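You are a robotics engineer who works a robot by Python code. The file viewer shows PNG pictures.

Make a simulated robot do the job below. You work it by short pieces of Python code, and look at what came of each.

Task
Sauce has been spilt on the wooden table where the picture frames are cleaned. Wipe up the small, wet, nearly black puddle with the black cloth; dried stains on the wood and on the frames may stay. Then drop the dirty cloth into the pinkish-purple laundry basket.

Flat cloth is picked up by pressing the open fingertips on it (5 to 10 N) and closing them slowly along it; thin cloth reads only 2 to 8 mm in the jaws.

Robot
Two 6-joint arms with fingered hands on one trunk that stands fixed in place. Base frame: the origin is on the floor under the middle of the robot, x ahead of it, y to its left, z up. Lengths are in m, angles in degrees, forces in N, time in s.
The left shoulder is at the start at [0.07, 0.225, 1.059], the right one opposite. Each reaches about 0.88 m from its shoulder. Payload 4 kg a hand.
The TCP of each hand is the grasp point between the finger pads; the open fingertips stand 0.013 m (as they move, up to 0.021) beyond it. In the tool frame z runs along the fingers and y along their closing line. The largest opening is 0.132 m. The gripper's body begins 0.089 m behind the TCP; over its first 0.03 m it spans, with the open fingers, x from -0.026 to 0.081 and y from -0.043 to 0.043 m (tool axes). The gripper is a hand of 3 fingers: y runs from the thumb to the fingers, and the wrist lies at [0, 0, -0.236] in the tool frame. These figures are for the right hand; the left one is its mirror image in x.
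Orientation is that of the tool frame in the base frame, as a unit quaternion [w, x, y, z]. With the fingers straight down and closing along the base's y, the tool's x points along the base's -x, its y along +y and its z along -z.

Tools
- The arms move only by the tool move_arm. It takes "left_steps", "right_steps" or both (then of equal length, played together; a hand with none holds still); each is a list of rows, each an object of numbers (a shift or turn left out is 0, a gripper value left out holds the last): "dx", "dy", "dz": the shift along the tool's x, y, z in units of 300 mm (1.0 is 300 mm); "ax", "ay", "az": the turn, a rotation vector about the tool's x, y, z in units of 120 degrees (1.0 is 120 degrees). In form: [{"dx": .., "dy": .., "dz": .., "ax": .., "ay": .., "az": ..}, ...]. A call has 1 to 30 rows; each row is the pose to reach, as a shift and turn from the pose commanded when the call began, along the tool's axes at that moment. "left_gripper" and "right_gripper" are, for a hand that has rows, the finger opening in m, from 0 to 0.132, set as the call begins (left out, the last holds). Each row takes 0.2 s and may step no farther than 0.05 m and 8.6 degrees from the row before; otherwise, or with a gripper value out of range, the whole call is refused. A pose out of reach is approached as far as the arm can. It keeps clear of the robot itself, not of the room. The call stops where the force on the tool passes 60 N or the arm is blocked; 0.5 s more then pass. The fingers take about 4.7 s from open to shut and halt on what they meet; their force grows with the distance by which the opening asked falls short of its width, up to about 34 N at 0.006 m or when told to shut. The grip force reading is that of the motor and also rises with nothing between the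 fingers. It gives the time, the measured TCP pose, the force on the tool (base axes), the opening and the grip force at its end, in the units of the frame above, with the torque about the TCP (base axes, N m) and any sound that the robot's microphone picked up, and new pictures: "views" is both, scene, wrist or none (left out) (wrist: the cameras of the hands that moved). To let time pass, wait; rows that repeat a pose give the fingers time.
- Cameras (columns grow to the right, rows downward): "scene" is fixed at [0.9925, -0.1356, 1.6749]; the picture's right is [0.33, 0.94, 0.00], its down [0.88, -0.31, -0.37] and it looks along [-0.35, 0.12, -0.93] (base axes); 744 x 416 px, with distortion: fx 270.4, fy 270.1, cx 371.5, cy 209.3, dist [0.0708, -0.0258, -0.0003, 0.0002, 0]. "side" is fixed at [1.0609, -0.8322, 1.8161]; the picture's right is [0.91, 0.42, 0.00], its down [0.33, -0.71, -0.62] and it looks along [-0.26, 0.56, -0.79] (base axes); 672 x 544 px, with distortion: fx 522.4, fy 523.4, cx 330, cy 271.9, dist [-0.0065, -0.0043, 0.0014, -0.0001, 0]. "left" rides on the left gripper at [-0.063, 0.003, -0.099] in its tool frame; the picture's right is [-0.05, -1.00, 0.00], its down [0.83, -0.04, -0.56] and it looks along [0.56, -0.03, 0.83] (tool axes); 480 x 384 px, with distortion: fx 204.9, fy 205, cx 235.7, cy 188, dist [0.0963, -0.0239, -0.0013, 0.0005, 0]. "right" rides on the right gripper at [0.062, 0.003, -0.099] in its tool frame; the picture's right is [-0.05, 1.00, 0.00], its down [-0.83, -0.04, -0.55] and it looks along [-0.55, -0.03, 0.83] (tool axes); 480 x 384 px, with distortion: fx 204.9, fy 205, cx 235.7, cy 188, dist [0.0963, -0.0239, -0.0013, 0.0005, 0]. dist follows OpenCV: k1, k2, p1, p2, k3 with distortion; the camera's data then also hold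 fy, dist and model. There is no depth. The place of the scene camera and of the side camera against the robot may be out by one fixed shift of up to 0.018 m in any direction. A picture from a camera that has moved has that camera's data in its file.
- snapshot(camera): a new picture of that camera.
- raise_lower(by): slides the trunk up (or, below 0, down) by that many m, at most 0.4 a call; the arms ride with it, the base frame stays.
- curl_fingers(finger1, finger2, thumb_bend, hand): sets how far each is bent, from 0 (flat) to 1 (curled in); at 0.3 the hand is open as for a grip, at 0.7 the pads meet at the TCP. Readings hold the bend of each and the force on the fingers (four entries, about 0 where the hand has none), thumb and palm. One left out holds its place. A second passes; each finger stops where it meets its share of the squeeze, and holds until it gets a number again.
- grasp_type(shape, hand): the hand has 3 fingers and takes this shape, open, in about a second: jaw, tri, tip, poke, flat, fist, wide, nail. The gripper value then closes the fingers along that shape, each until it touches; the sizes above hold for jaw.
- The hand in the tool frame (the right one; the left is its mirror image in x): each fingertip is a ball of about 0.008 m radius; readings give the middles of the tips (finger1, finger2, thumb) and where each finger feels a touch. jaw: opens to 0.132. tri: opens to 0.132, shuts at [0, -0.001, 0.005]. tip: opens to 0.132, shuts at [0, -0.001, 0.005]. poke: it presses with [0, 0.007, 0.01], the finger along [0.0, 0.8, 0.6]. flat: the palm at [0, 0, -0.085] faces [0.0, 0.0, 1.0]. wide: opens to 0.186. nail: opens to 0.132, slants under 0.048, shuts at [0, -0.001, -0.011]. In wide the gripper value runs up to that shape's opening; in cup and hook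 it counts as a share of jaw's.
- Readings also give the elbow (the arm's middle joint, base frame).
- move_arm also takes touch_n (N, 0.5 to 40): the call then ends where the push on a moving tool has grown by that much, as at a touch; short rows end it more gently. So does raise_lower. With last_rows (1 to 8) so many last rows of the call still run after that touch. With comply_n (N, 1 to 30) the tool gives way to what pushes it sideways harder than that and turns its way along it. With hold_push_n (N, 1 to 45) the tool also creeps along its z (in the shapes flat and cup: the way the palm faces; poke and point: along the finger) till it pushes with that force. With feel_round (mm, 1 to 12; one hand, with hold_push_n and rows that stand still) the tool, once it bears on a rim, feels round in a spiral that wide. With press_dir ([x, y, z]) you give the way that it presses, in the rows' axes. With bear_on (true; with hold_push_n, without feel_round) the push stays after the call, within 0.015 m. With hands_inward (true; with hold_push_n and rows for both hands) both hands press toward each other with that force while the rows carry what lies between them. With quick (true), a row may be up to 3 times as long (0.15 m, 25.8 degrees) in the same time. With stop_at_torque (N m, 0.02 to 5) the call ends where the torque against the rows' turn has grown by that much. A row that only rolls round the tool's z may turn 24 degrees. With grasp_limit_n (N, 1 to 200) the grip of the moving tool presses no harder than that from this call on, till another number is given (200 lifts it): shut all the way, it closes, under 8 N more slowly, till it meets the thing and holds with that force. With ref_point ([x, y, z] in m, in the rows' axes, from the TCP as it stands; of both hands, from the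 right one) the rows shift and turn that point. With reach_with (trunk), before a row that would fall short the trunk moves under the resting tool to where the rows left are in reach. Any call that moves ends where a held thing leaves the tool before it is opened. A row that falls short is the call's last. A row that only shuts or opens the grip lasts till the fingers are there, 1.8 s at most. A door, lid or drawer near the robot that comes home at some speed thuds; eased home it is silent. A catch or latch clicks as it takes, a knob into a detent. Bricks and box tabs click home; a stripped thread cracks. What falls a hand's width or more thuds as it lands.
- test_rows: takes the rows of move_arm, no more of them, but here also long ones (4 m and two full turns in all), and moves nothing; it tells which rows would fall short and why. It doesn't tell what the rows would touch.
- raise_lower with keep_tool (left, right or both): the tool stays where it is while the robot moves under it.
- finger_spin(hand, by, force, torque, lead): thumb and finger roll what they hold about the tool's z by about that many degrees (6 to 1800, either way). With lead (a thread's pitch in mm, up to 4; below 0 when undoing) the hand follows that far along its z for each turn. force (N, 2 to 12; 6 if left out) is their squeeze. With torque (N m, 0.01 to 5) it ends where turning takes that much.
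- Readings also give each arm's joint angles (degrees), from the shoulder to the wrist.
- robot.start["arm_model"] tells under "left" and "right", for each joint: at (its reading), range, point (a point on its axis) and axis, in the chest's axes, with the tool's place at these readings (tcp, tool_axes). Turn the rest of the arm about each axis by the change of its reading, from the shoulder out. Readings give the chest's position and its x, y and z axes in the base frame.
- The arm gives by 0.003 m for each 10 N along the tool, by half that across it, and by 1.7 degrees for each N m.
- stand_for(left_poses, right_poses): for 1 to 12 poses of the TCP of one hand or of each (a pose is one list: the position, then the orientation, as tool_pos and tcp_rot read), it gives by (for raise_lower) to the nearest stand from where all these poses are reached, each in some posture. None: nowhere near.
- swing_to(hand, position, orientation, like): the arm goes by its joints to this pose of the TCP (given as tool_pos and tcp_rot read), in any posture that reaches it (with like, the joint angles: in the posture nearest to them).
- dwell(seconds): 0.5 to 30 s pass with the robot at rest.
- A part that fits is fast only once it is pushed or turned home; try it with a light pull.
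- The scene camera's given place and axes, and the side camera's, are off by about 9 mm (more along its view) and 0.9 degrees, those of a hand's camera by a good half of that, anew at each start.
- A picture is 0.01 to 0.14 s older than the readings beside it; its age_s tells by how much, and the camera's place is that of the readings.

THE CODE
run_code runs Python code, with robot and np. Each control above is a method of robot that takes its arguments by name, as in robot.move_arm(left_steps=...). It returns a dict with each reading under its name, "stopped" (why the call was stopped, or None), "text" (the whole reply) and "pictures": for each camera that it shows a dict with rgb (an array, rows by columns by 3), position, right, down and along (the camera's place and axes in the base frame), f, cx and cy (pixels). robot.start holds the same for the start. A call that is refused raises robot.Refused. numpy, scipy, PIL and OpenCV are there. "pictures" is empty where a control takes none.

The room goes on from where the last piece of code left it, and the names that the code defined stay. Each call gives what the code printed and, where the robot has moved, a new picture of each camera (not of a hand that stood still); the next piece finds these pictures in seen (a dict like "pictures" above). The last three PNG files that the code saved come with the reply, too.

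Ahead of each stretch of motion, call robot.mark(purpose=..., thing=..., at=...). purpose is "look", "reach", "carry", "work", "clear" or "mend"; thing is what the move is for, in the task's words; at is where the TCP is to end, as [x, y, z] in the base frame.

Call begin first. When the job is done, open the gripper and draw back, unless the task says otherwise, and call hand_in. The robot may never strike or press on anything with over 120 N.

Request:
begin()

```text
The code runs in /workdir/runs/start0.
t: 0.0
left_tool_pos: [0.5825, 0.2663, 0.963]
left_tcp_rot: [0.0, 0.0, 1.0, -0.002]
left_contact_force: [0.3, 0.3, 0.3]
left_torque: [0.02, -0.01, 0.02]
left_grip_width: 0.1319
left_grip_force: 0.1
left_shape: jaw
left_bend: [0.3, 0.3, 0.3]
left_finger forces: [0.0, 0.1, 0.0, 0.1, 0.0, 0.0]
left_fingertips: [[-0.0122, 0.0737, 0.0047], [0.0121, 0.0739, 0.0049], [-0.0007, -0.0754, 0.004]]
left_joint angles: [149.2, 6.2, 0.0, 84.4, -5.8, -63.7, 89.2]
left_elbow: [0.2601, 0.2589, 1.319]
right_tool_pos: [0.4963, -0.1581, 1.067]
right_tcp_rot: [0.0, 0.002, 1.0, 0.001]
right_contact_force: [0.3, 0.3, 0.5]
right_torque: [0.03, -0.03, 0.02]
right_grip_width: 0.1315
right_grip_force: 0.0
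right_shape: jaw
right_bend: [0.3, 0.3, 0.3]
right_finger forces: [0.1, 0.1, 0.1, 0.1, 0.1, 0.0]
right_fingertips: [[0.0123, 0.074, 0.0055], [-0.0121, 0.0734, 0.005], [-0.0002, -0.0751, 0.0033]]
right_joint angles: [169.7, -11.7, 0.0, 94.4, 11.9, -74.3, -90.8]
right_elbow: [0.158, -0.1577, 1.3636]
trunk travel left (down, up): [-0.592, 0.248]
chest position: [0.0215, 0.0009, 1.0586]
chest axes: [[0.9998, 0.0004, -0.0191], [-0.0004, 1.0, 0.0], [0.0191, 0.0, 0.9998]]
at 0 s; pictures: scene, right, left, side
```

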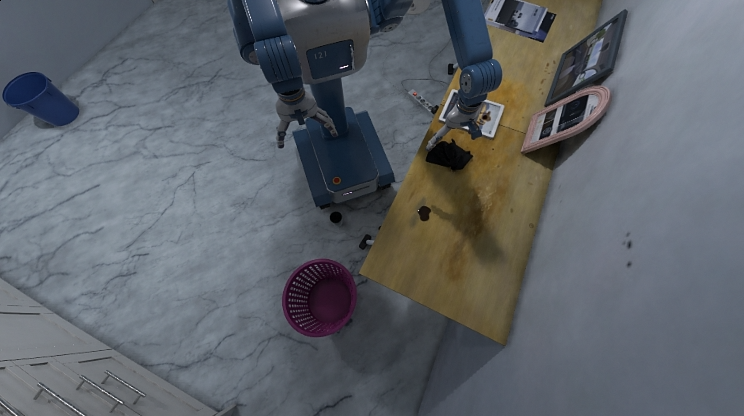

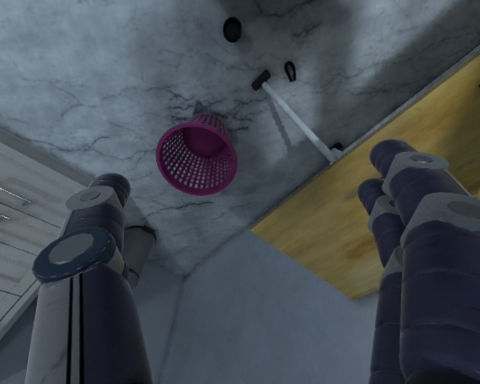

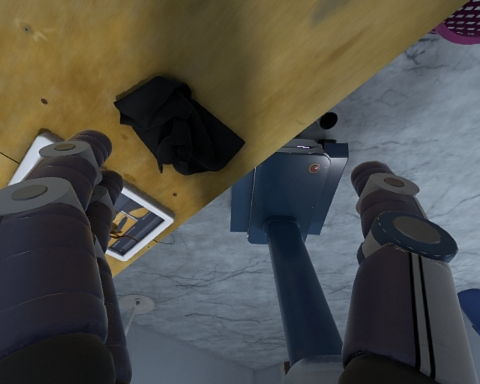

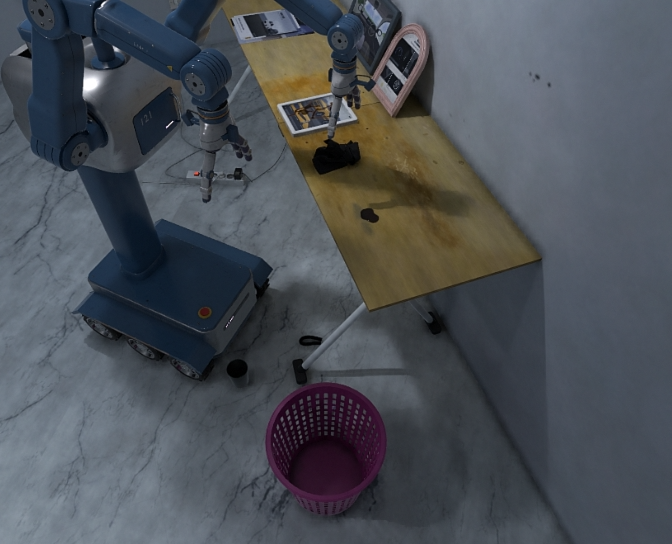

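```python
import cv2, numpy as np
from PIL import Image
S=robot.start
print(S.keys())
P=S['pictures']
for k,v in P.items():
    print(k,{a:(b if a!='rgb' else b.shape) for a,b in v.items()})
print(S['arm_model'])
def crop(p,box,s,name,gamma=1.0):
    im=p['rgb'][box[1]:box[3],box[0]:box[2]].astype(float)/255
    im=(im**gamma*255).astype(np.uint8)
    im=cv2.resize(im,None,fx=s,fy=s,interpolation=cv2.INTER_CUBIC)
    Image.fromarray(im).save(name)
crop(P['scene'],(390,100,530,240),7,'a.png',0.6)
crop(P['side'],(280,110,420,250),7,'b.png',0.6)
crop(P['left'],(80,40,280,210),5,'c.png',0.5)
```

```text
dict_keys(['stopped', 'text', 't', 'left_tool_pos', 'left_tcp_rot', 'left_contact_force', 'left_torque', 'left_grip_width', 'left_grip_force', 'left_shape', 'left_bend', 'left_finger forces', 'left_fingertips', 'left_joint angles', 'left_elbow', 'right_tool_pos', 'right_tcp_rot', 'right_contact_force', 'right_torque', 'right_grip_width', 'right_grip_force', 'right_shape', 'right_bend', 'right_finger forces', 'right_fingertips', 'right_joint angles', 'right_elbow', 'trunk travel left (down, up)', 'chest position', 'chest axes', 'pictures', 'arm_model'])
scene {'position': array([ 0.9925, -0.1356,  1.6749]), 'right': array([0.3294, 0.9442, 0.    ]), 'down': array([ 0.8786, -0.3066, -0.366 ]), 'along': array([-0.3456,  0.1206, -0.9306]), 'f': 270.4, 'cx': 371.5, 'cy': 209.3, 'fy': 270.1, 'dist': array([ 0.0708, -0.0258, -0.0003,  0.0002,  0.    ]), 'model': 'radial', 'age_s': 0.024, 'rgb': (416, 744, 3)}
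right {'position': array([ 0.4337, -0.1551,  1.1661]), 'right': array([ 5.470e-02,  9.985e-01, -5.000e-04]), 'down': array([ 0.8296, -0.0452,  0.5566]), 'along': array([ 0.5558, -0.0308, -0.8307]), 'f': 204.9, 'cx': 235.7, 'cy': 188.0, 'fy': 205.0, 'dist': array([ 0.0963, -0.0239, -0.0013,  0.0005,  0.    ]), 'model': 'radial', 'age_s': 0.029, 'rgb': (384, 480, 3)}
left {'position': array([0.6458, 0.2703, 1.0636]), 'right': array([ 4.950e-02, -9.987e-01,  6.000e-04]), 'down': array([-0.8308, -0.0408,  0.555 ]), 'along': array([-0.5544, -0.028 , -0.8318]), 'f': 204.9, 'cx': 235.7, 'cy': 188.0, 'fy': 205.0, 'dist': array([ 0.0963, -0.0239, -0.0013,  0.0005,  0.    ]), 'model': 'radial', 'age_s': 0.023, 'rgb': (384, 480, 3)}
side {'position': array([ 1.0609, -0.8322,  1.8161]), 'right': array([0.9064, 0.4224, 0.    ]), 'down': array([ 0.3321, -0.7125, -0.6181]), 'along': array([-0.2611,  0.5603, -0.7861]), 'f': 522.4, 'cx': 330.0, 'cy': 271.9, 'fy': 523.4, 'dist': array([-0.0065, -0.0043,  0.0014, -0.0001,  0.    ]), 'model': 'radial', 'age_s': 0.045, 'rgb': (544, 672, 3)}
{'left': {'at': [149.19, 6.2, 0.0, 84.37, -5.8, -63.74, 89.16], 'range': [[-66.0, 170.0], [-23.0, 147.0], [0.0, 0.0], [2.0, 144.0], [-164.0, 164.0], [-115.0, 115.0], [-172.0, 172.0]], 'point': [[0.0497, 0.155, 0.0014], [0.0497, 0.225, 0.0014], [0.0974, 0.2354, 0.0849], [0.2348, 0.2598, 0.265], [0.3396, 0.2641, 0.2507], [0.5366, 0.2664, 0.1625], [0.5387, 0.2663, 0.1076]], 'axis': [[0.0, -1.0, 0.0], [-0.8685, 0.0, 0.4957], [0.0, 0.0, 0.0], [-0.0535, 0.9942, -0.0938], [-0.9127, -0.0106, 0.4086], [0.0123, -0.9999, 0.0015], [-0.0374, 0.001, 0.9993]], 'slides': [False, False, False, False, False, False, False], 'tcp': [0.5455, 0.2662, -0.0736], 'tool_axes': [[-0.9993, 0.0023, -0.0374], [0.0023, 1.0, -0.0009], [0.0374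, -0.001, -0.9993]]}, 'right': {'at': [169.69, -11.72, 0.0, 94.43, 11.94, -74.3, -90.76], 'range': [[-66.0, 170.0], [-23.0, 147.0], [0.0, 0.0], [2.0, 144.0], [-164.0, 164.0], [-115.0, 115.0], [-172.0, 172.0]], 'point': [[0.0497, -0.155, 0.0014], [0.0497, -0.225, 0.0014], [0.0649, -0.2054, 0.0949], [0.1299, -0.1595, 0.3083], [0.2357, -0.155, 0.313], [0.4455, -0.1584, 0.2625], [0.4475, -0.1584, 0.2075]], 'axis': [[0.0, -1.0, 0.0], [0.9871, 0.0, -0.1602], [0.0, 0.0, 0.0], [-0.0325, 0.9791, -0.2006], [0.972, -0.0157, -0.2344], [-0.0163, -0.9999, -0.0005], [0.0375, -0.0001, -0.9993]], 'slides': [False, False, False, False, False, False, False], 'tcp': [0.4543, -0.1584, 0.0263], 'tool_axes': [[-0.9993, 0.0031, -0.0375], [0.0031, 1.0, 0.0], [0.0375, -0.0001, -0.9993]]}}
at 0 s; pictures: a.png, b.png, c.png
```

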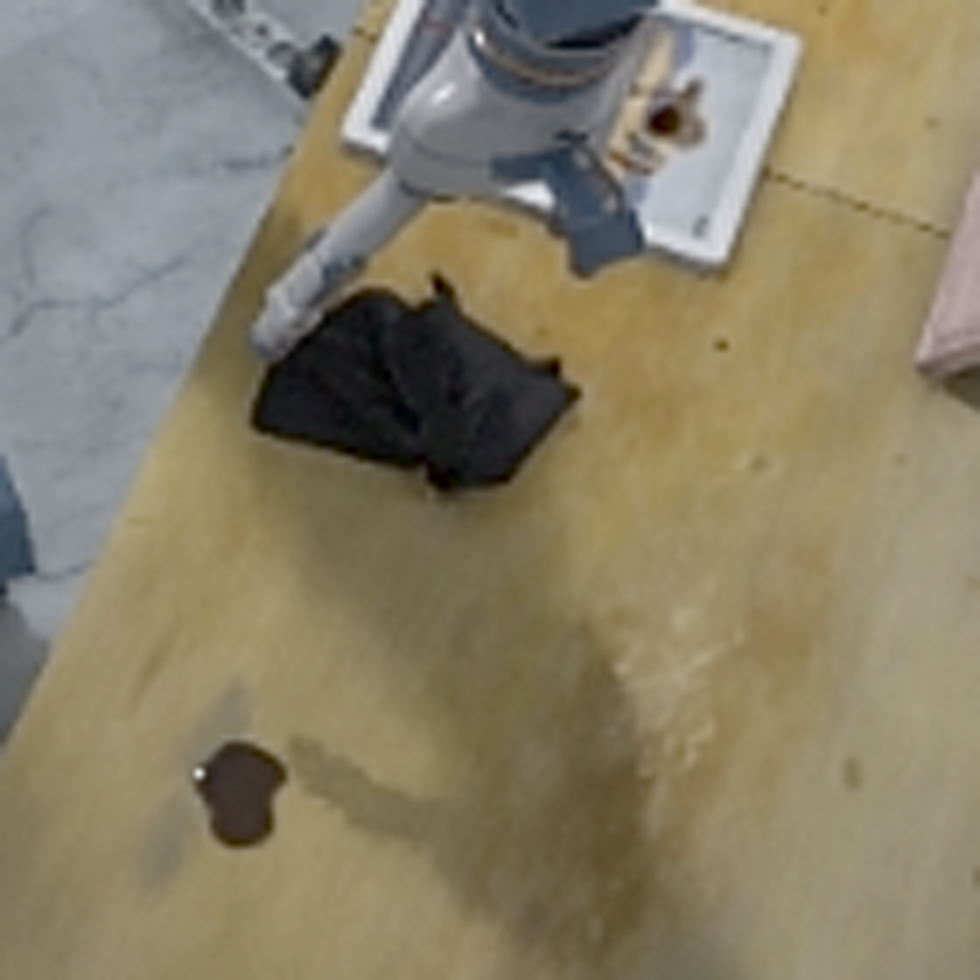

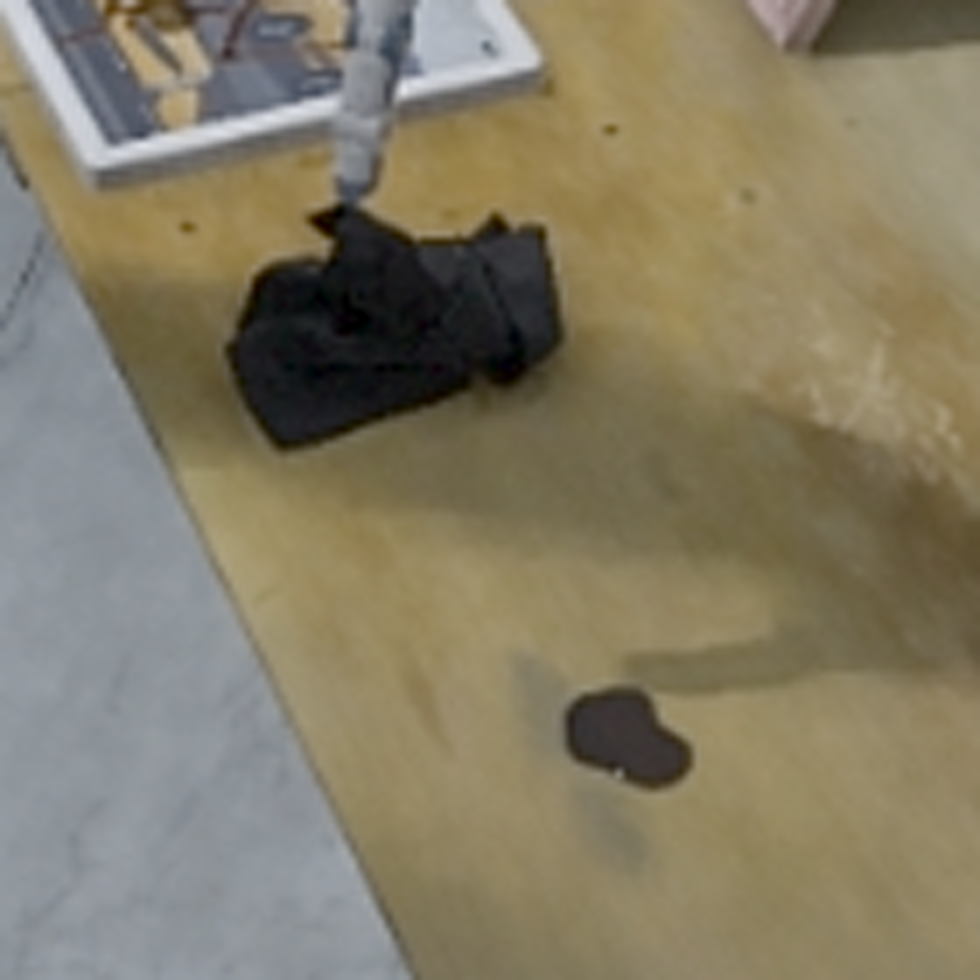

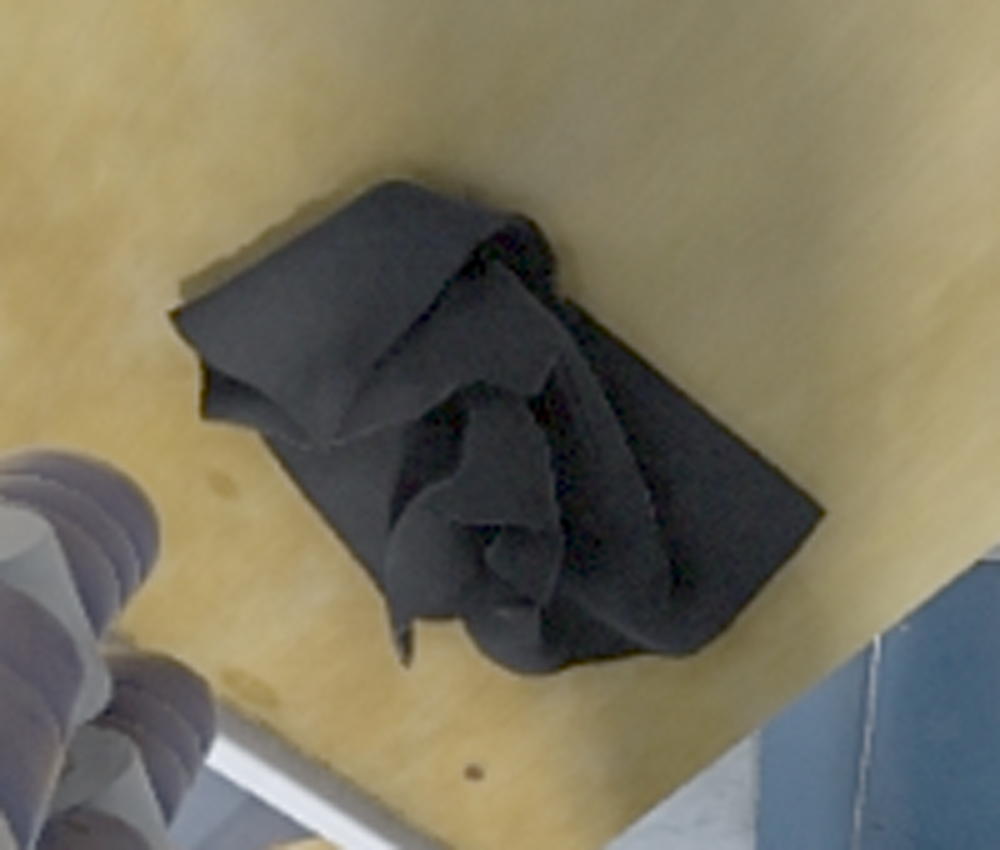

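```python
from scipy.spatial.transform import Rotation as R
def ray(p,uv):
    K=np.array([[p['f'],0,p['cx']],[0,p.get('fy',p['f']),p['cy']],[0,0,1]])
    x,y=cv2.undistortPointsIter(np.array([[uv]],float),K,np.array(p['dist']),None,None,(3,50,1e-9))[0,0]
    d=x*p['right']+y*p['down']+p['along']
    return np.array(p['position']),d/np.linalg.norm(d)
def proj(p,X):
    X=np.atleast_2d(np.array(X,float))-p['position']
    C=np.stack([X@p['right'],X@p['down'],X@p['along']],1)
    K=np.array([[p['f'],0,p['cx']],[0,p.get('fy',p['f']),p['cy']],[0,0,1]])
    return cv2.projectPoints(C,np.zeros(3),np.zeros(3),K,np.array(p['dist']))[0][:,0]
def tri(obs):
    A=np.zeros((3,3));b=np.zeros(3);rs=[]
    for p,uv in obs:
        o,d=ray(p,uv);M=np.eye(3)-np.outer(d,d);A+=M;b+=M@o;rs.append((o,M))
    X=np.linalg.solve(A,b)
    return X.round(4),[round(float(np.linalg.norm(M@(X-o))),4) for o,M in rs]
def onz(p,uv,z):
    o,d=ray(p,uv);return (o+d*(z-o[2])/d[2]).round(4)
def un(box,s,u,v): return (box[0]+(u+.5)/s-.5,box[1]+(v+.5)/s-.5)
sc=lambda u,v:(P['scene'],un((390,100),7,u,v))
sd=lambda u,v:(P['side'],un((280,110),7,u,v))
lf=lambda u,v:(P['left'],un((80,40),5,u,v))
print('puddle',tri([sc(241,790),sd(625,735)]))
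print('cloth corner',tri([sc(255,428),sd(282,448),lf(826,513)]))
print('cloth corner2',tri([sc(581,393),sd(543,228),lf(170,316)]))
print('cloth corner3',tri([sc(556,358),sd(497,214),lf(204,417)]))
print('cloth tip',tri([sc(437,273),sd(308,218),lf(406,665)]))
print('dot',tri([sc(720,345),sd(611,130),(P['left'],(44,101))]))
print('dot2',tri([sd(187,228),lf(473,772)]))
print('corner',tri([(P['scene'],(359,274)),(P['side'],(370,310)),(P['right'],(250,229))]))
print('corner2',tri([(P['scene'],(505,345)),(P['side'],(542,259)),(P['right'],(355,299))]))
crop(P['scene'],(270,230,390,350),8,'a.png',0.7)
crop(P['side'],(250,370,410,530),6,'b.png',0.7)
crop(P['right'],(140,90,270,240),7,'c.png',0.7)
```

```text
puddle (array([0.7218, 0.161 , 0.7505]), [0.002, 0.002])
cloth corner (array([0.5267, 0.2504, 0.7582]), [0.0028, 0.0042, 0.0015])
cloth corner2 (array([0.5731, 0.4253, 0.7681]), [0.0018, 0.003, 0.0029])
cloth corner3 (array([0.5495, 0.4223, 0.7704]), [0.0026, 0.0013, 0.0024])
cloth tip (array([0.4742, 0.383 , 0.7702]), [0.0025, 0.0024, 0.0001])
dot (array([0.568 , 0.5154, 0.761 ]), [0.0016, 0.0015, 0.0025])
dot2 (array([0.4165, 0.3734, 0.7522]), [0.0023, 0.0023])
corner (array([ 0.851 , -0.1361,  0.7498]), [0.0058, 0.0055, 0.0024])
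corner2 (array([1.1966, 0.216 , 0.7518]), [0.0028, 0.0094, 0.0084])
at 0 s; pictures: a.png, b.png, c.png
```

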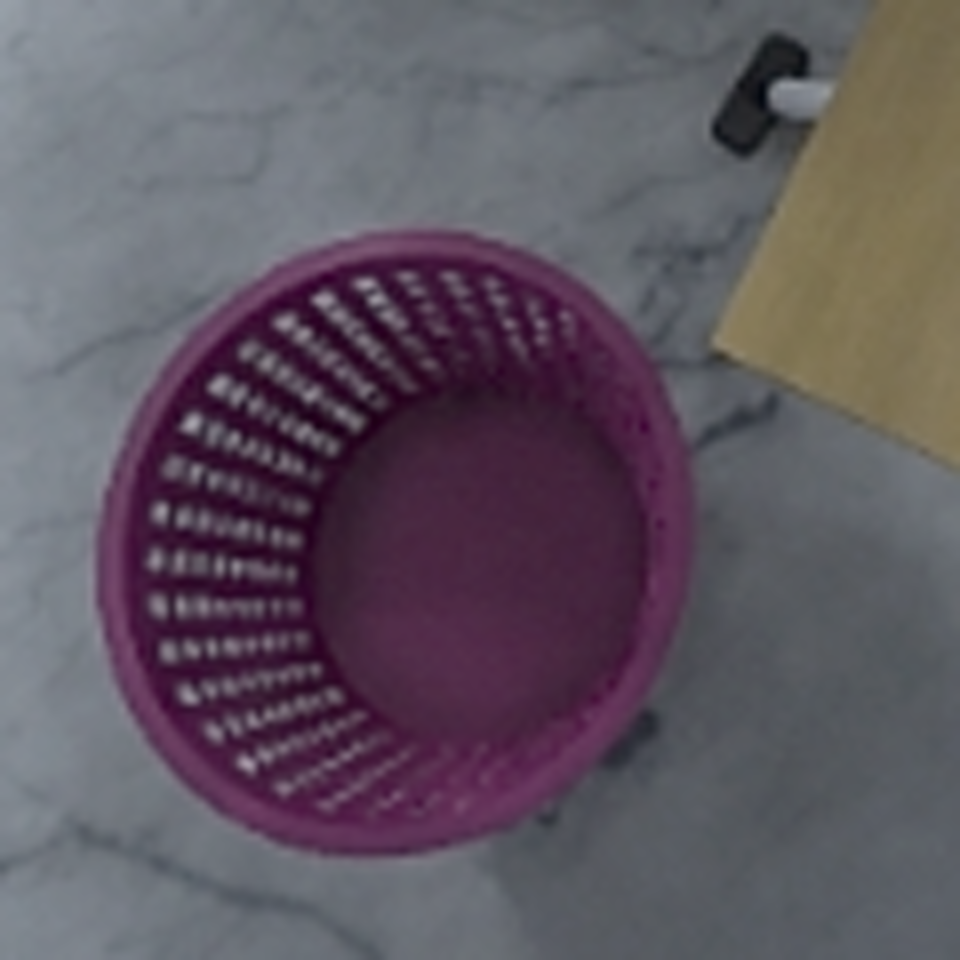

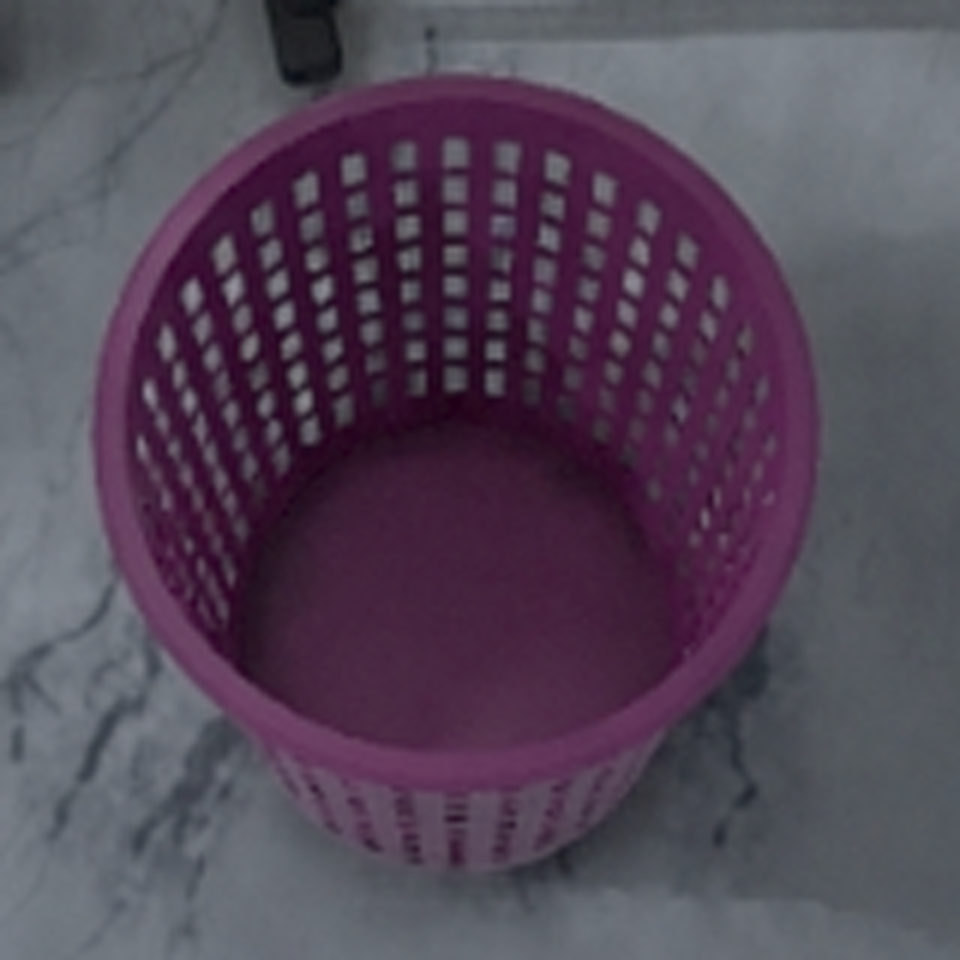

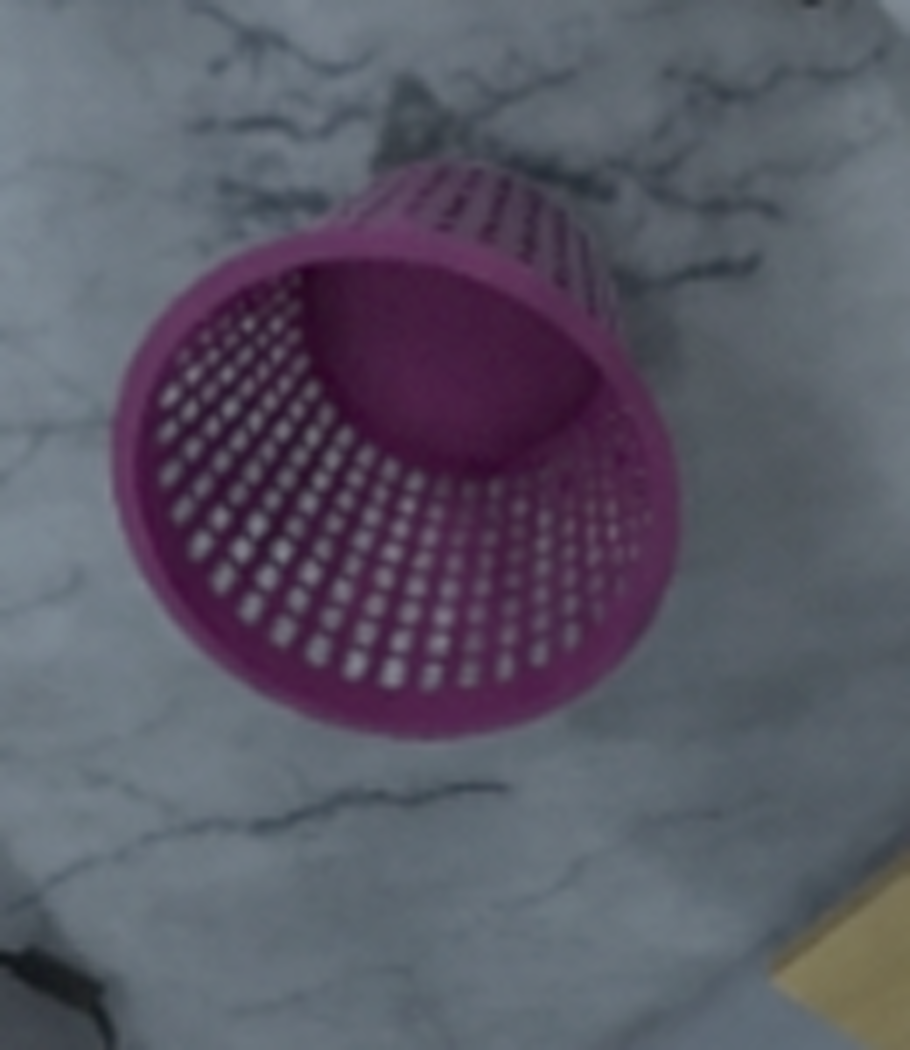

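```python
from scipy.optimize import least_squares
rim=[(P['scene'],un((270,230),8,*q)) for q in [(420,228),(695,520),(370,857),(97,570),(600,290),(600,752),(180,770),(200,330)]]
rim+=[(P['side'],un((250,370),6,*q)) for q in [(455,73),(820,430),(95,430),(455,785),(715,175),(200,178)]]
def res(x):
    return [np.linalg.norm(onzf(p,uv,x[2])[:2]-x[:2])-x[3] for p,uv in rim]
def onzf(p,uv,z):
    o,d=ray(p,uv);return (o+d*(z-o[2])/d[2])
r=least_squares(res,[0.8,-0.3,0.3,0.18]);print(r.x,np.round(r.fun,3))
def ortho(p,z,x0,x1,y0,y1,res=0.0005,gamma=0.6,grid=0.05):
    xs=np.arange(x1,x0,-res);ys=np.arange(y1,y0,-res)
    X,Y=np.meshgrid(xs,ys,indexing='ij')
    pts=np.stack([X.ravel(),Y.ravel(),np.full(X.size,z)],1)
    Xc=pts-p['position'];C=np.stack([Xc@p['right'],Xc@p['down'],Xc@p['along']],1)
    a=C[:,0]/C[:,2];b=C[:,1]/C[:,2];r2=a*a+b*b;k1,k2,p1,p2,k3=p['dist']
    f=1+k1*r2+k2*r2*r2
    u=p['f']*(a*f+2*p1*a*b+p2*(r2+2*a*a))+p['cx'];v=p['fy']*(b*f+p1*(r2+2*b*b)+2*p2*a*b)+p['cy']
    bad=(C[:,2]<=0)|(r2>3);u[bad]=-10;v[bad]=-10
    im=cv2.remap(p['rgb'],u.reshape(X.shape).astype(np.float32),v.reshape(X.shape).astype(np.float32),cv2.INTER_CUBIC)
    im=((im/255.)**gamma*255).astype(np.uint8)
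    if grid:
        for x in np.arange(np.ceil(x0/grid)*grid,x1,grid):
            i=int((x1-x)/res);cv2.line(im,(0,i),(im.shape[1],i),(0,255,255),1);cv2.putText(im,'x%.2f'%x,(2,i-2),0,0.45,(255,0,0),1)
        for y in np.arange(np.ceil(y0/grid)*grid,y1,grid):
            j=int((y1-y)/res);cv2.line(im,(j,0),(j,im.shape[0]),(0,255,255),1);cv2.putText(im,'y%.2f'%y,(j+2,12),0,0.45,(255,0,0),1)
    return im
for n,k in zip('abc',['scene','side','left']):
    Image.fromarray(ortho(P[k],0.753,0.38,0.88,0.03,0.53)).save(n+'.png')
```

```text
[ 0.82085405 -0.33326939  0.34631893  0.17246148] [-0.004  0.     0.004 -0.    -0.001  0.003 -0.    -0.006  0.002 -0.005
  0.005 -0.002 -0.002  0.006]
at 0 s; pictures: a.png, b.png, c.png
```

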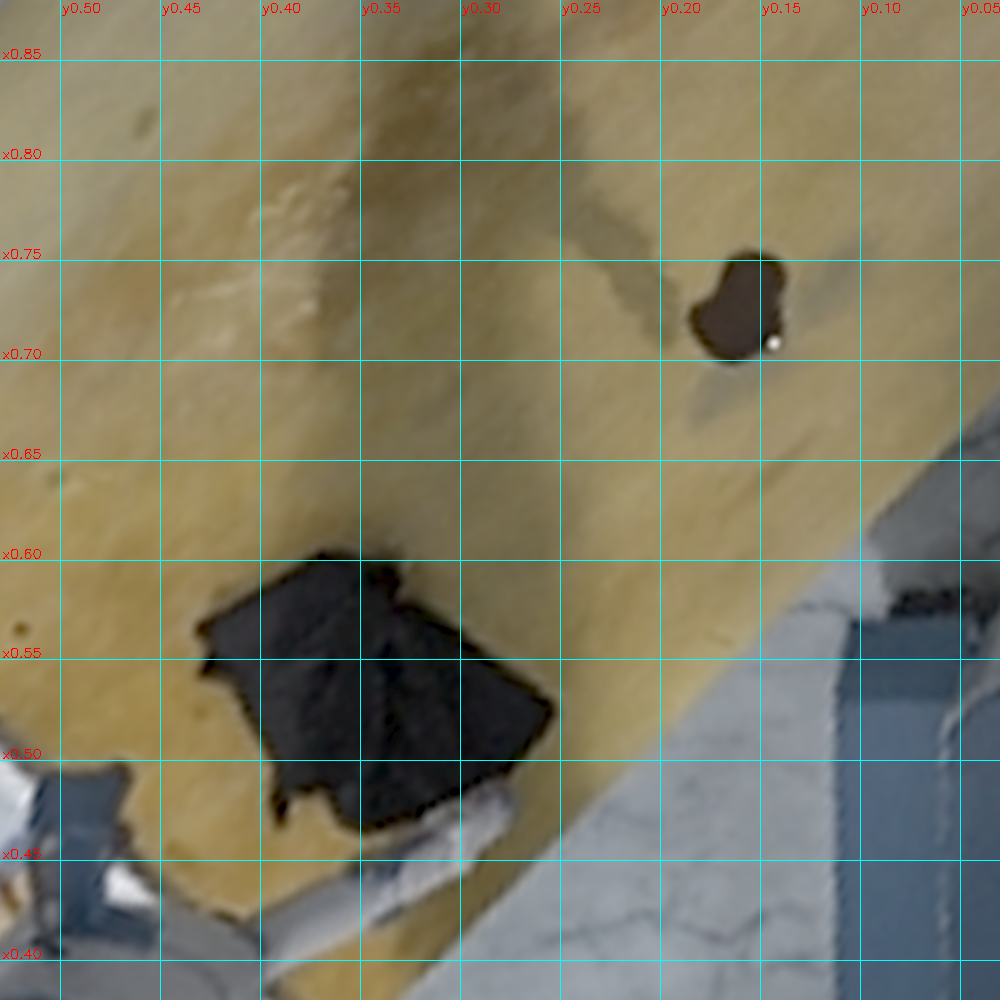

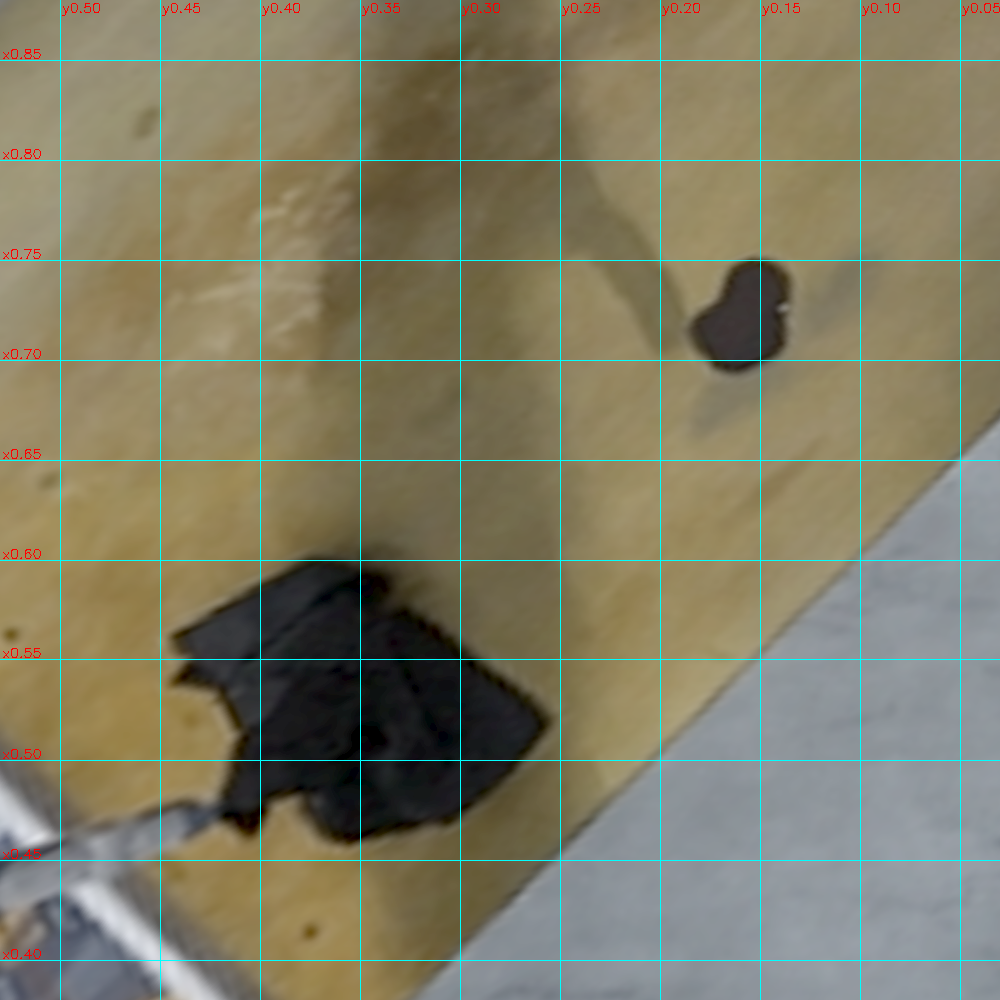

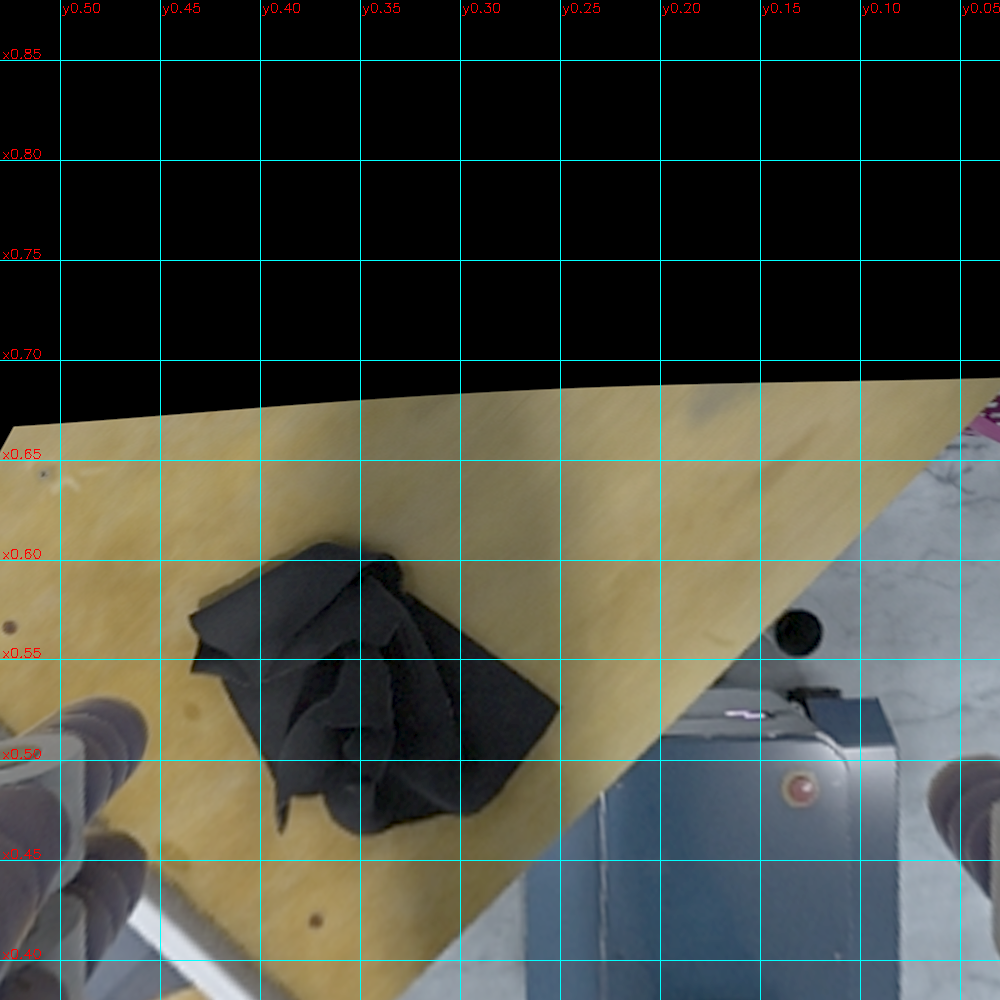

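```python
from scipy.spatial.transform import Slerp
def Rq(q): return R.from_quat([q[1],q[2],q[3],q[0]])
def qR(r): x,y,z,w=r.as_quat(); return [float(w),float(x),float(y),float(z)]
def frame(z,y):
    z=np.array(z,float);z/=np.linalg.norm(z);y=np.array(y,float);y-=z*(y@z);y/=np.linalg.norm(y)
    return R.from_matrix(np.stack([np.cross(y,z),y,z],1))
def ori(yaw,tilt):
    # fingers down, leaning by tilt toward heading yaw; closing line level
    a=np.radians(yaw);t=np.radians(tilt)
    return frame([np.cos(a)*np.sin(t),np.sin(a)*np.sin(t),-np.cos(t)],[-np.sin(a),np.cos(a),0])
def pose(p,r): return [float(v) for v in p]+qR(r)
last=S
def cur(h): return np.array(last[h+'_tool_pos']),Rq(last[h+'_tcp_rot'])
def rows_of(base,poses):
    p0,r0=base;out=[]
    for p,r in poses:
        d=r0.inv().apply(np.array(p)-p0)/0.3;a=np.degrees((r0.inv()*r).as_rotvec())/120
        out.append(dict(dx=float(d[0]),dy=float(d[1]),dz=float(d[2]),ax=float(a[0]),ay=float(a[1]),az=float(a[2])))
    return out
def sf(**k):
    try: print('   ',robot.stand_for(**k)['text'][:300])
    except robot.Refused as e: print('   ref',e)
print('left cloth');sf(left_poses=[pose([0.535,0.345,0.765],ori(-12,0))])
for t in (10,20,25,30):
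    print('left puddle',t);sf(left_poses=[pose([0.78,0.12,0.77],ori(-10,t)),pose([0.66,0.2,0.77],ori(-10,t))])
for p in ([0.82,-0.333,0.85],[0.79,-0.27,0.85],[0.765,-0.23,0.85]):
    print('left basket',p);sf(left_poses=[pose(p,ori(-62,88))])
for t in (30,60,80):
    print('right cloth',t);sf(right_poses=[pose([0.535,0.345,0.775],ori(80,t))])
for t,z in ((45,0.8),(45,0.7),(40,0.6)):
    print('right basket',t,z);sf(right_poses=[pose([0.82,-0.333,z],ori(-8,t))])
```

```text
left cloth
    by: 0.0
left puddle 10
    by: None
left puddle 20
    by: None
left puddle 25
    by: None
left puddle 30
    by: 0.0
left basket [0.82, -0.333, 0.85]
    by: None
left basket [0.79, -0.27, 0.85]
    by: None
left basket [0.765, -0.23, 0.85]
    by: None
right cloth 30
    by: None
right cloth 60
    by: None
right cloth 80
    by: None
right basket 45 0.8
    by: -0.1
right basket 45 0.7
    by: -0.2
right basket 40 0.6
    by: -0.3
at 0 s; pictures: scene, side
```

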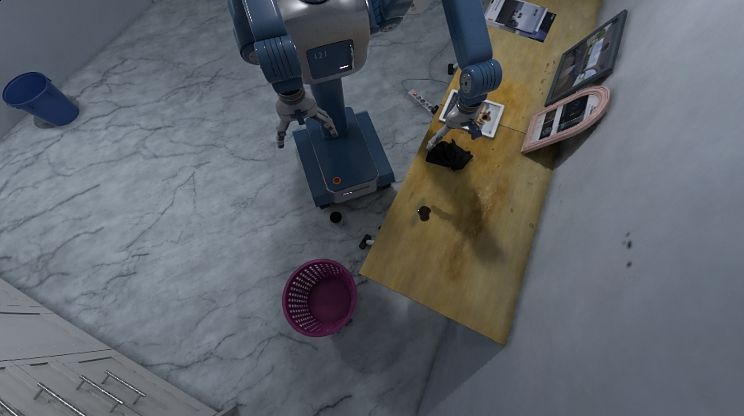

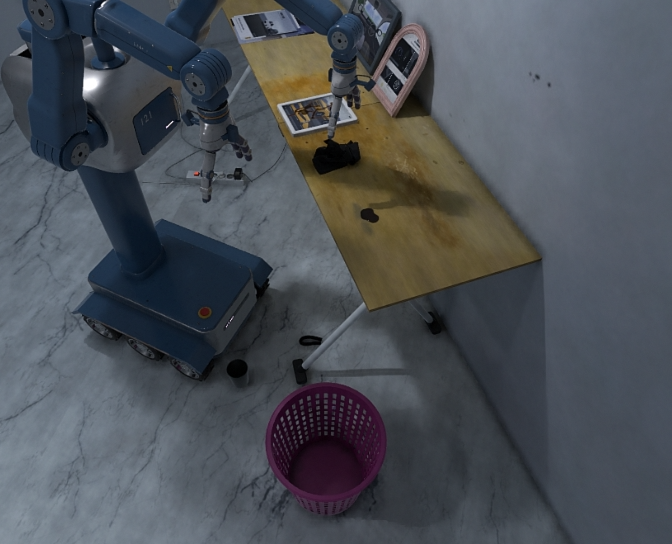

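```python
AM=S['arm_model']
def fk(h,q,chest=None,pts=False):
    m=AM[h];Rr=np.eye(3);t=np.zeros(3);J=[]
    for i in range(7):
        ax=np.array(m['axis'][i]);pt=np.array(m['point'][i]);J.append(Rr@pt+t)
        if np.linalg.norm(ax)<.5: continue
        Ri=R.from_rotvec(ax/np.linalg.norm(ax)*np.radians(q[i]-m['at'][i])).as_matrix()
        t=t+Rr@(pt-Ri@pt);Rr=Rr@Ri
    C=np.array(S['chest axes']).T;c=np.array(chest if chest is not None else last['chest position'])
    p=C@(Rr@np.array(m['tcp'])+t)+c;r=R.from_matrix(C@Rr@np.array(m['tool_axes']).T)
    return (p,r,[C@j+c for j in J]) if pts else (p,r)
def ik(h,p,r,q0=None,chest=None):
    q0=np.array(q0 if q0 is not None else last[h+'_joint angles'],float);idx=[0,1,3,4,5,6]
    rg=np.array(AM[h]['range'])[idx]
    def f(x):
        q=np.zeros(7);q[idx]=x;pp,rr=fk(h,q,chest)
        return np.r_[(pp-p)*1000,np.degrees((rr*r.inv()).as_rotvec())*4]
    s=least_squares(f,np.clip(q0[idx],rg[:,0]+.1,rg[:,1]-.1),bounds=(rg[:,0],rg[:,1]))
    q=np.zeros(7);q[idx]=s.x;return q.round(1),round(float(np.linalg.norm(s.fun)),1)
print(fk('left',S['left_joint angles'])[0],fk('right',S['right_joint angles'])[0])
print('cloth',ik('left',[0.535,0.345,0.765],ori(-12,0)))
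for t in (20,25,30,35):
    for p in ([0.68,0.2,0.77],[0.722,0.16,0.77],[0.75,0.1,0.77],[0.78,0.15,0.77],[0.70,0.09,0.77]):
        print(t,p,ik('left',p,ori(-10,t)))
```

```text
[0.56537924 0.2672955  0.9745265 ] [ 0.476421   -0.1574694   1.07647473]
cloth (array([131.1,  20.9,   0. ,  93.5, -22.5, -37.9,  80. ]), 0.0)
20 [0.68, 0.2, 0.77] (array([121.7,  -1.7,   0. ,  78.5,   9.4, -23.7,  73.6]), 0.0)
20 [0.722, 0.16, 0.77] (array([114.6,  -6.1,   0. ,  62.8,   7.4, -31.9,  80.3]), 0.0)
20 [0.75, 0.1, 0.77] (array([106.6, -11.4,   0. ,  45.6,   4.2, -40.8,  88.8]), 0.0)
20 [0.78, 0.15, 0.77] (array([ 97.7,  -5.8,   0. ,  27.6,   2.9, -50.1,  84.4]), 0.0)
20 [0.7, 0.09, 0.77] (array([117.2, -14.9,   0. ,  67.1,  10.6, -29.7,  86.2]), 0.0)
25 [0.68, 0.2, 0.77] (array([123.2,  -1.3,   0. ,  83.9,  17.1, -15.2,  65.7]), 0.0)
25 [0.722, 0.16, 0.77] (array([117. ,  -6.1,   0. ,  69.6,  11.6, -22.6,  76.2]), 0.0)
25 [0.75, 0.1, 0.77] (array([110.5, -11.9,   0. ,  55. ,   6.5, -30.1,  87.1]), 0.0)
25 [0.78, 0.15, 0.77] (array([104.3,  -5.9,   0. ,  42.7,   5.3, -36.7,  82.4]), 0.0)
25 [0.7, 0.09, 0.77] (array([119.4, -15.6,   0. ,  73.5,  15.3, -20.6,  82.1]), 0.0)
30 [0.68, 0.2, 0.77] (array([124.2,  -0.9,   0. ,  88.7,  41.1,  -7.7,  41.3]), 0.0)
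30 [0.722, 0.16, 0.77] (array([118.6,  -6.1,   0. ,  75.4,  20.7, -13.9,  67.3]), 0.0)
30 [0.75, 0.1, 0.77] (array([113. , -12.3,   0. ,  62.4,  10. , -20.3,  84.1]), 0.0)
30 [0.78, 0.15, 0.77] (array([107.9,  -5.9,   0. ,  52.2,   8.7, -25.9,  79.3]), 0.0)
30 [0.7, 0.09, 0.77] (array([120.9, -16.3,   0. ,  79. ,  25.6, -12. ,  72.5]), 0.0)
35 [0.68, 0.2, 0.77] (array([124.6,  -0.5,   0. ,  92.8, 116.1,  -6.4, -34. ]), 0.0)
35 [0.722, 0.16, 0.77] (array([119.5,  -6. ,   0. ,  80.3,  52.2,  -6.5,  35.8]), 0.0)
35 [0.75, 0.1, 0.77] (array([114.6, -12.7,   0. ,  68.4,  17.9, -11.2,  76.7]), 0.0)
35 [0.78, 0.15, 0.77] (array([110.2,  -5.9,   0. ,  59.4,  15.3, -16.2,  72.8]), 0.0)
35 [0.7, 0.09, 0.77] (array([121.8, -16.9,   0. ,  83.7,  66.9,  -5.1,  31.9]), 0.0)
at 0 s; pictures: none, as the robot has not moved
```

```python
Cfix=R.from_rotvec([0,0.0374,0]).as_matrix()
def fk(h,q,dz=None,pts=False):
    m=AM[h];Rr=np.eye(3);t=np.zeros(3);J=[]
    for i in range(7):
        ax=np.array(m['axis'][i]);pt=np.array(m['point'][i]);J.append(Rr@pt+t)
        if np.linalg.norm(ax)<.5: continue
        Ri=R.from_rotvec(ax/np.linalg.norm(ax)*np.radians(q[i]-m['at'][i])).as_matrix()
        t=t+Rr@(pt-Ri@pt);Rr=Rr@Ri
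    C=Cfix;c=np.array([0.0405,0,last['chest position'][2]-0.0015+(dz or 0)])
    p=C@(Rr@np.array(m['tcp'])+t)+c;r=R.from_matrix(C@Rr@np.array(m['tool_axes']).T)
    return (p,r,[C@j+c for j in J]) if pts else (p,r)
print(fk('left',S['left_joint angles'])[0],fk('right',S['right_joint angles'])[0])
def tips(h,st=None):
    st=st or last
    return np.array(st[h+'_tool_pos'])+Rq(st[h+'_tcp_rot']).apply(np.array(st[h+'_fingertips']))
def cropm(p,box,s,name,pts=(),gamma=0.6):
    im=p['rgb'][box[1]:box[3],box[0]:box[2]].astype(float)/255
    im=cv2.resize((im**gamma*255).astype(np.uint8),None,fx=s,fy=s,interpolation=cv2.INTER_CUBIC)
    if len(pts):
        for u,v in proj(p,pts):
            cv2.circle(im,(int((u-box[0]+.5)*s),int((v-box[1]+.5)*s)),4,(255,0,0),-1)
    Image.fromarray(im).save(name)
T=np.r_[tips('left'),tips('right')]
cropm(P['scene'],(260,70,510,180),5,'a.png',T);cropm(P['side'],(180,70,390,220),5,'b.png',T)
for t in (15,20,25):
    ps=[([0.535,0.345,0.80],ori(-12,0))]+[(p,ori(-10,t)) for p in ([0.66,0.22,0.77],[0.722,0.16,0.77],[0.76,0.10,0.77],[0.78,0.15,0.77],[0.80,0.15,0.77],[0.70,0.09,0.77])]
    print(t,robot.test_rows(left_steps=rows_of(cur('left'),ps))['text'])
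```

```text
[0.58286584 0.2661773  0.96308535] [ 0.49561649 -0.15855117  1.06664916]
15 left hand would fall short: row 5, 6 (row 5: the arm is stretched; short by 0.036 m and 0.0 degrees; another posture of the arm reaches the last pose; with reach_with the robot looks for a place from which the rows are in reach)
left fingertips at the last pose, as now bent (base frame): [[0.724, 0.161, 0.769], [0.701, 0.165, 0.763], [0.686, 0.016, 0.766]]
20 left hand would fall short: row 6 (row 6: the arm is stretched; short by 0.013 m and 0.0 degrees; another posture of the arm reaches the last pose; with reach_with the robot looks for a place from which the rows are in reach)
left fingertips at the last pose, as now bent (base frame): [[0.724, 0.161, 0.77], [0.702, 0.165, 0.762], [0.686, 0.016, 0.766]]
25 every row is in reach
left fingertips at the last pose, as now bent (base frame): [[0.724, 0.161, 0.771], [0.703, 0.165, 0.761], [0.687, 0.016, 0.766]]
at 0 s; pictures: scene, side, a.png, b.png
```

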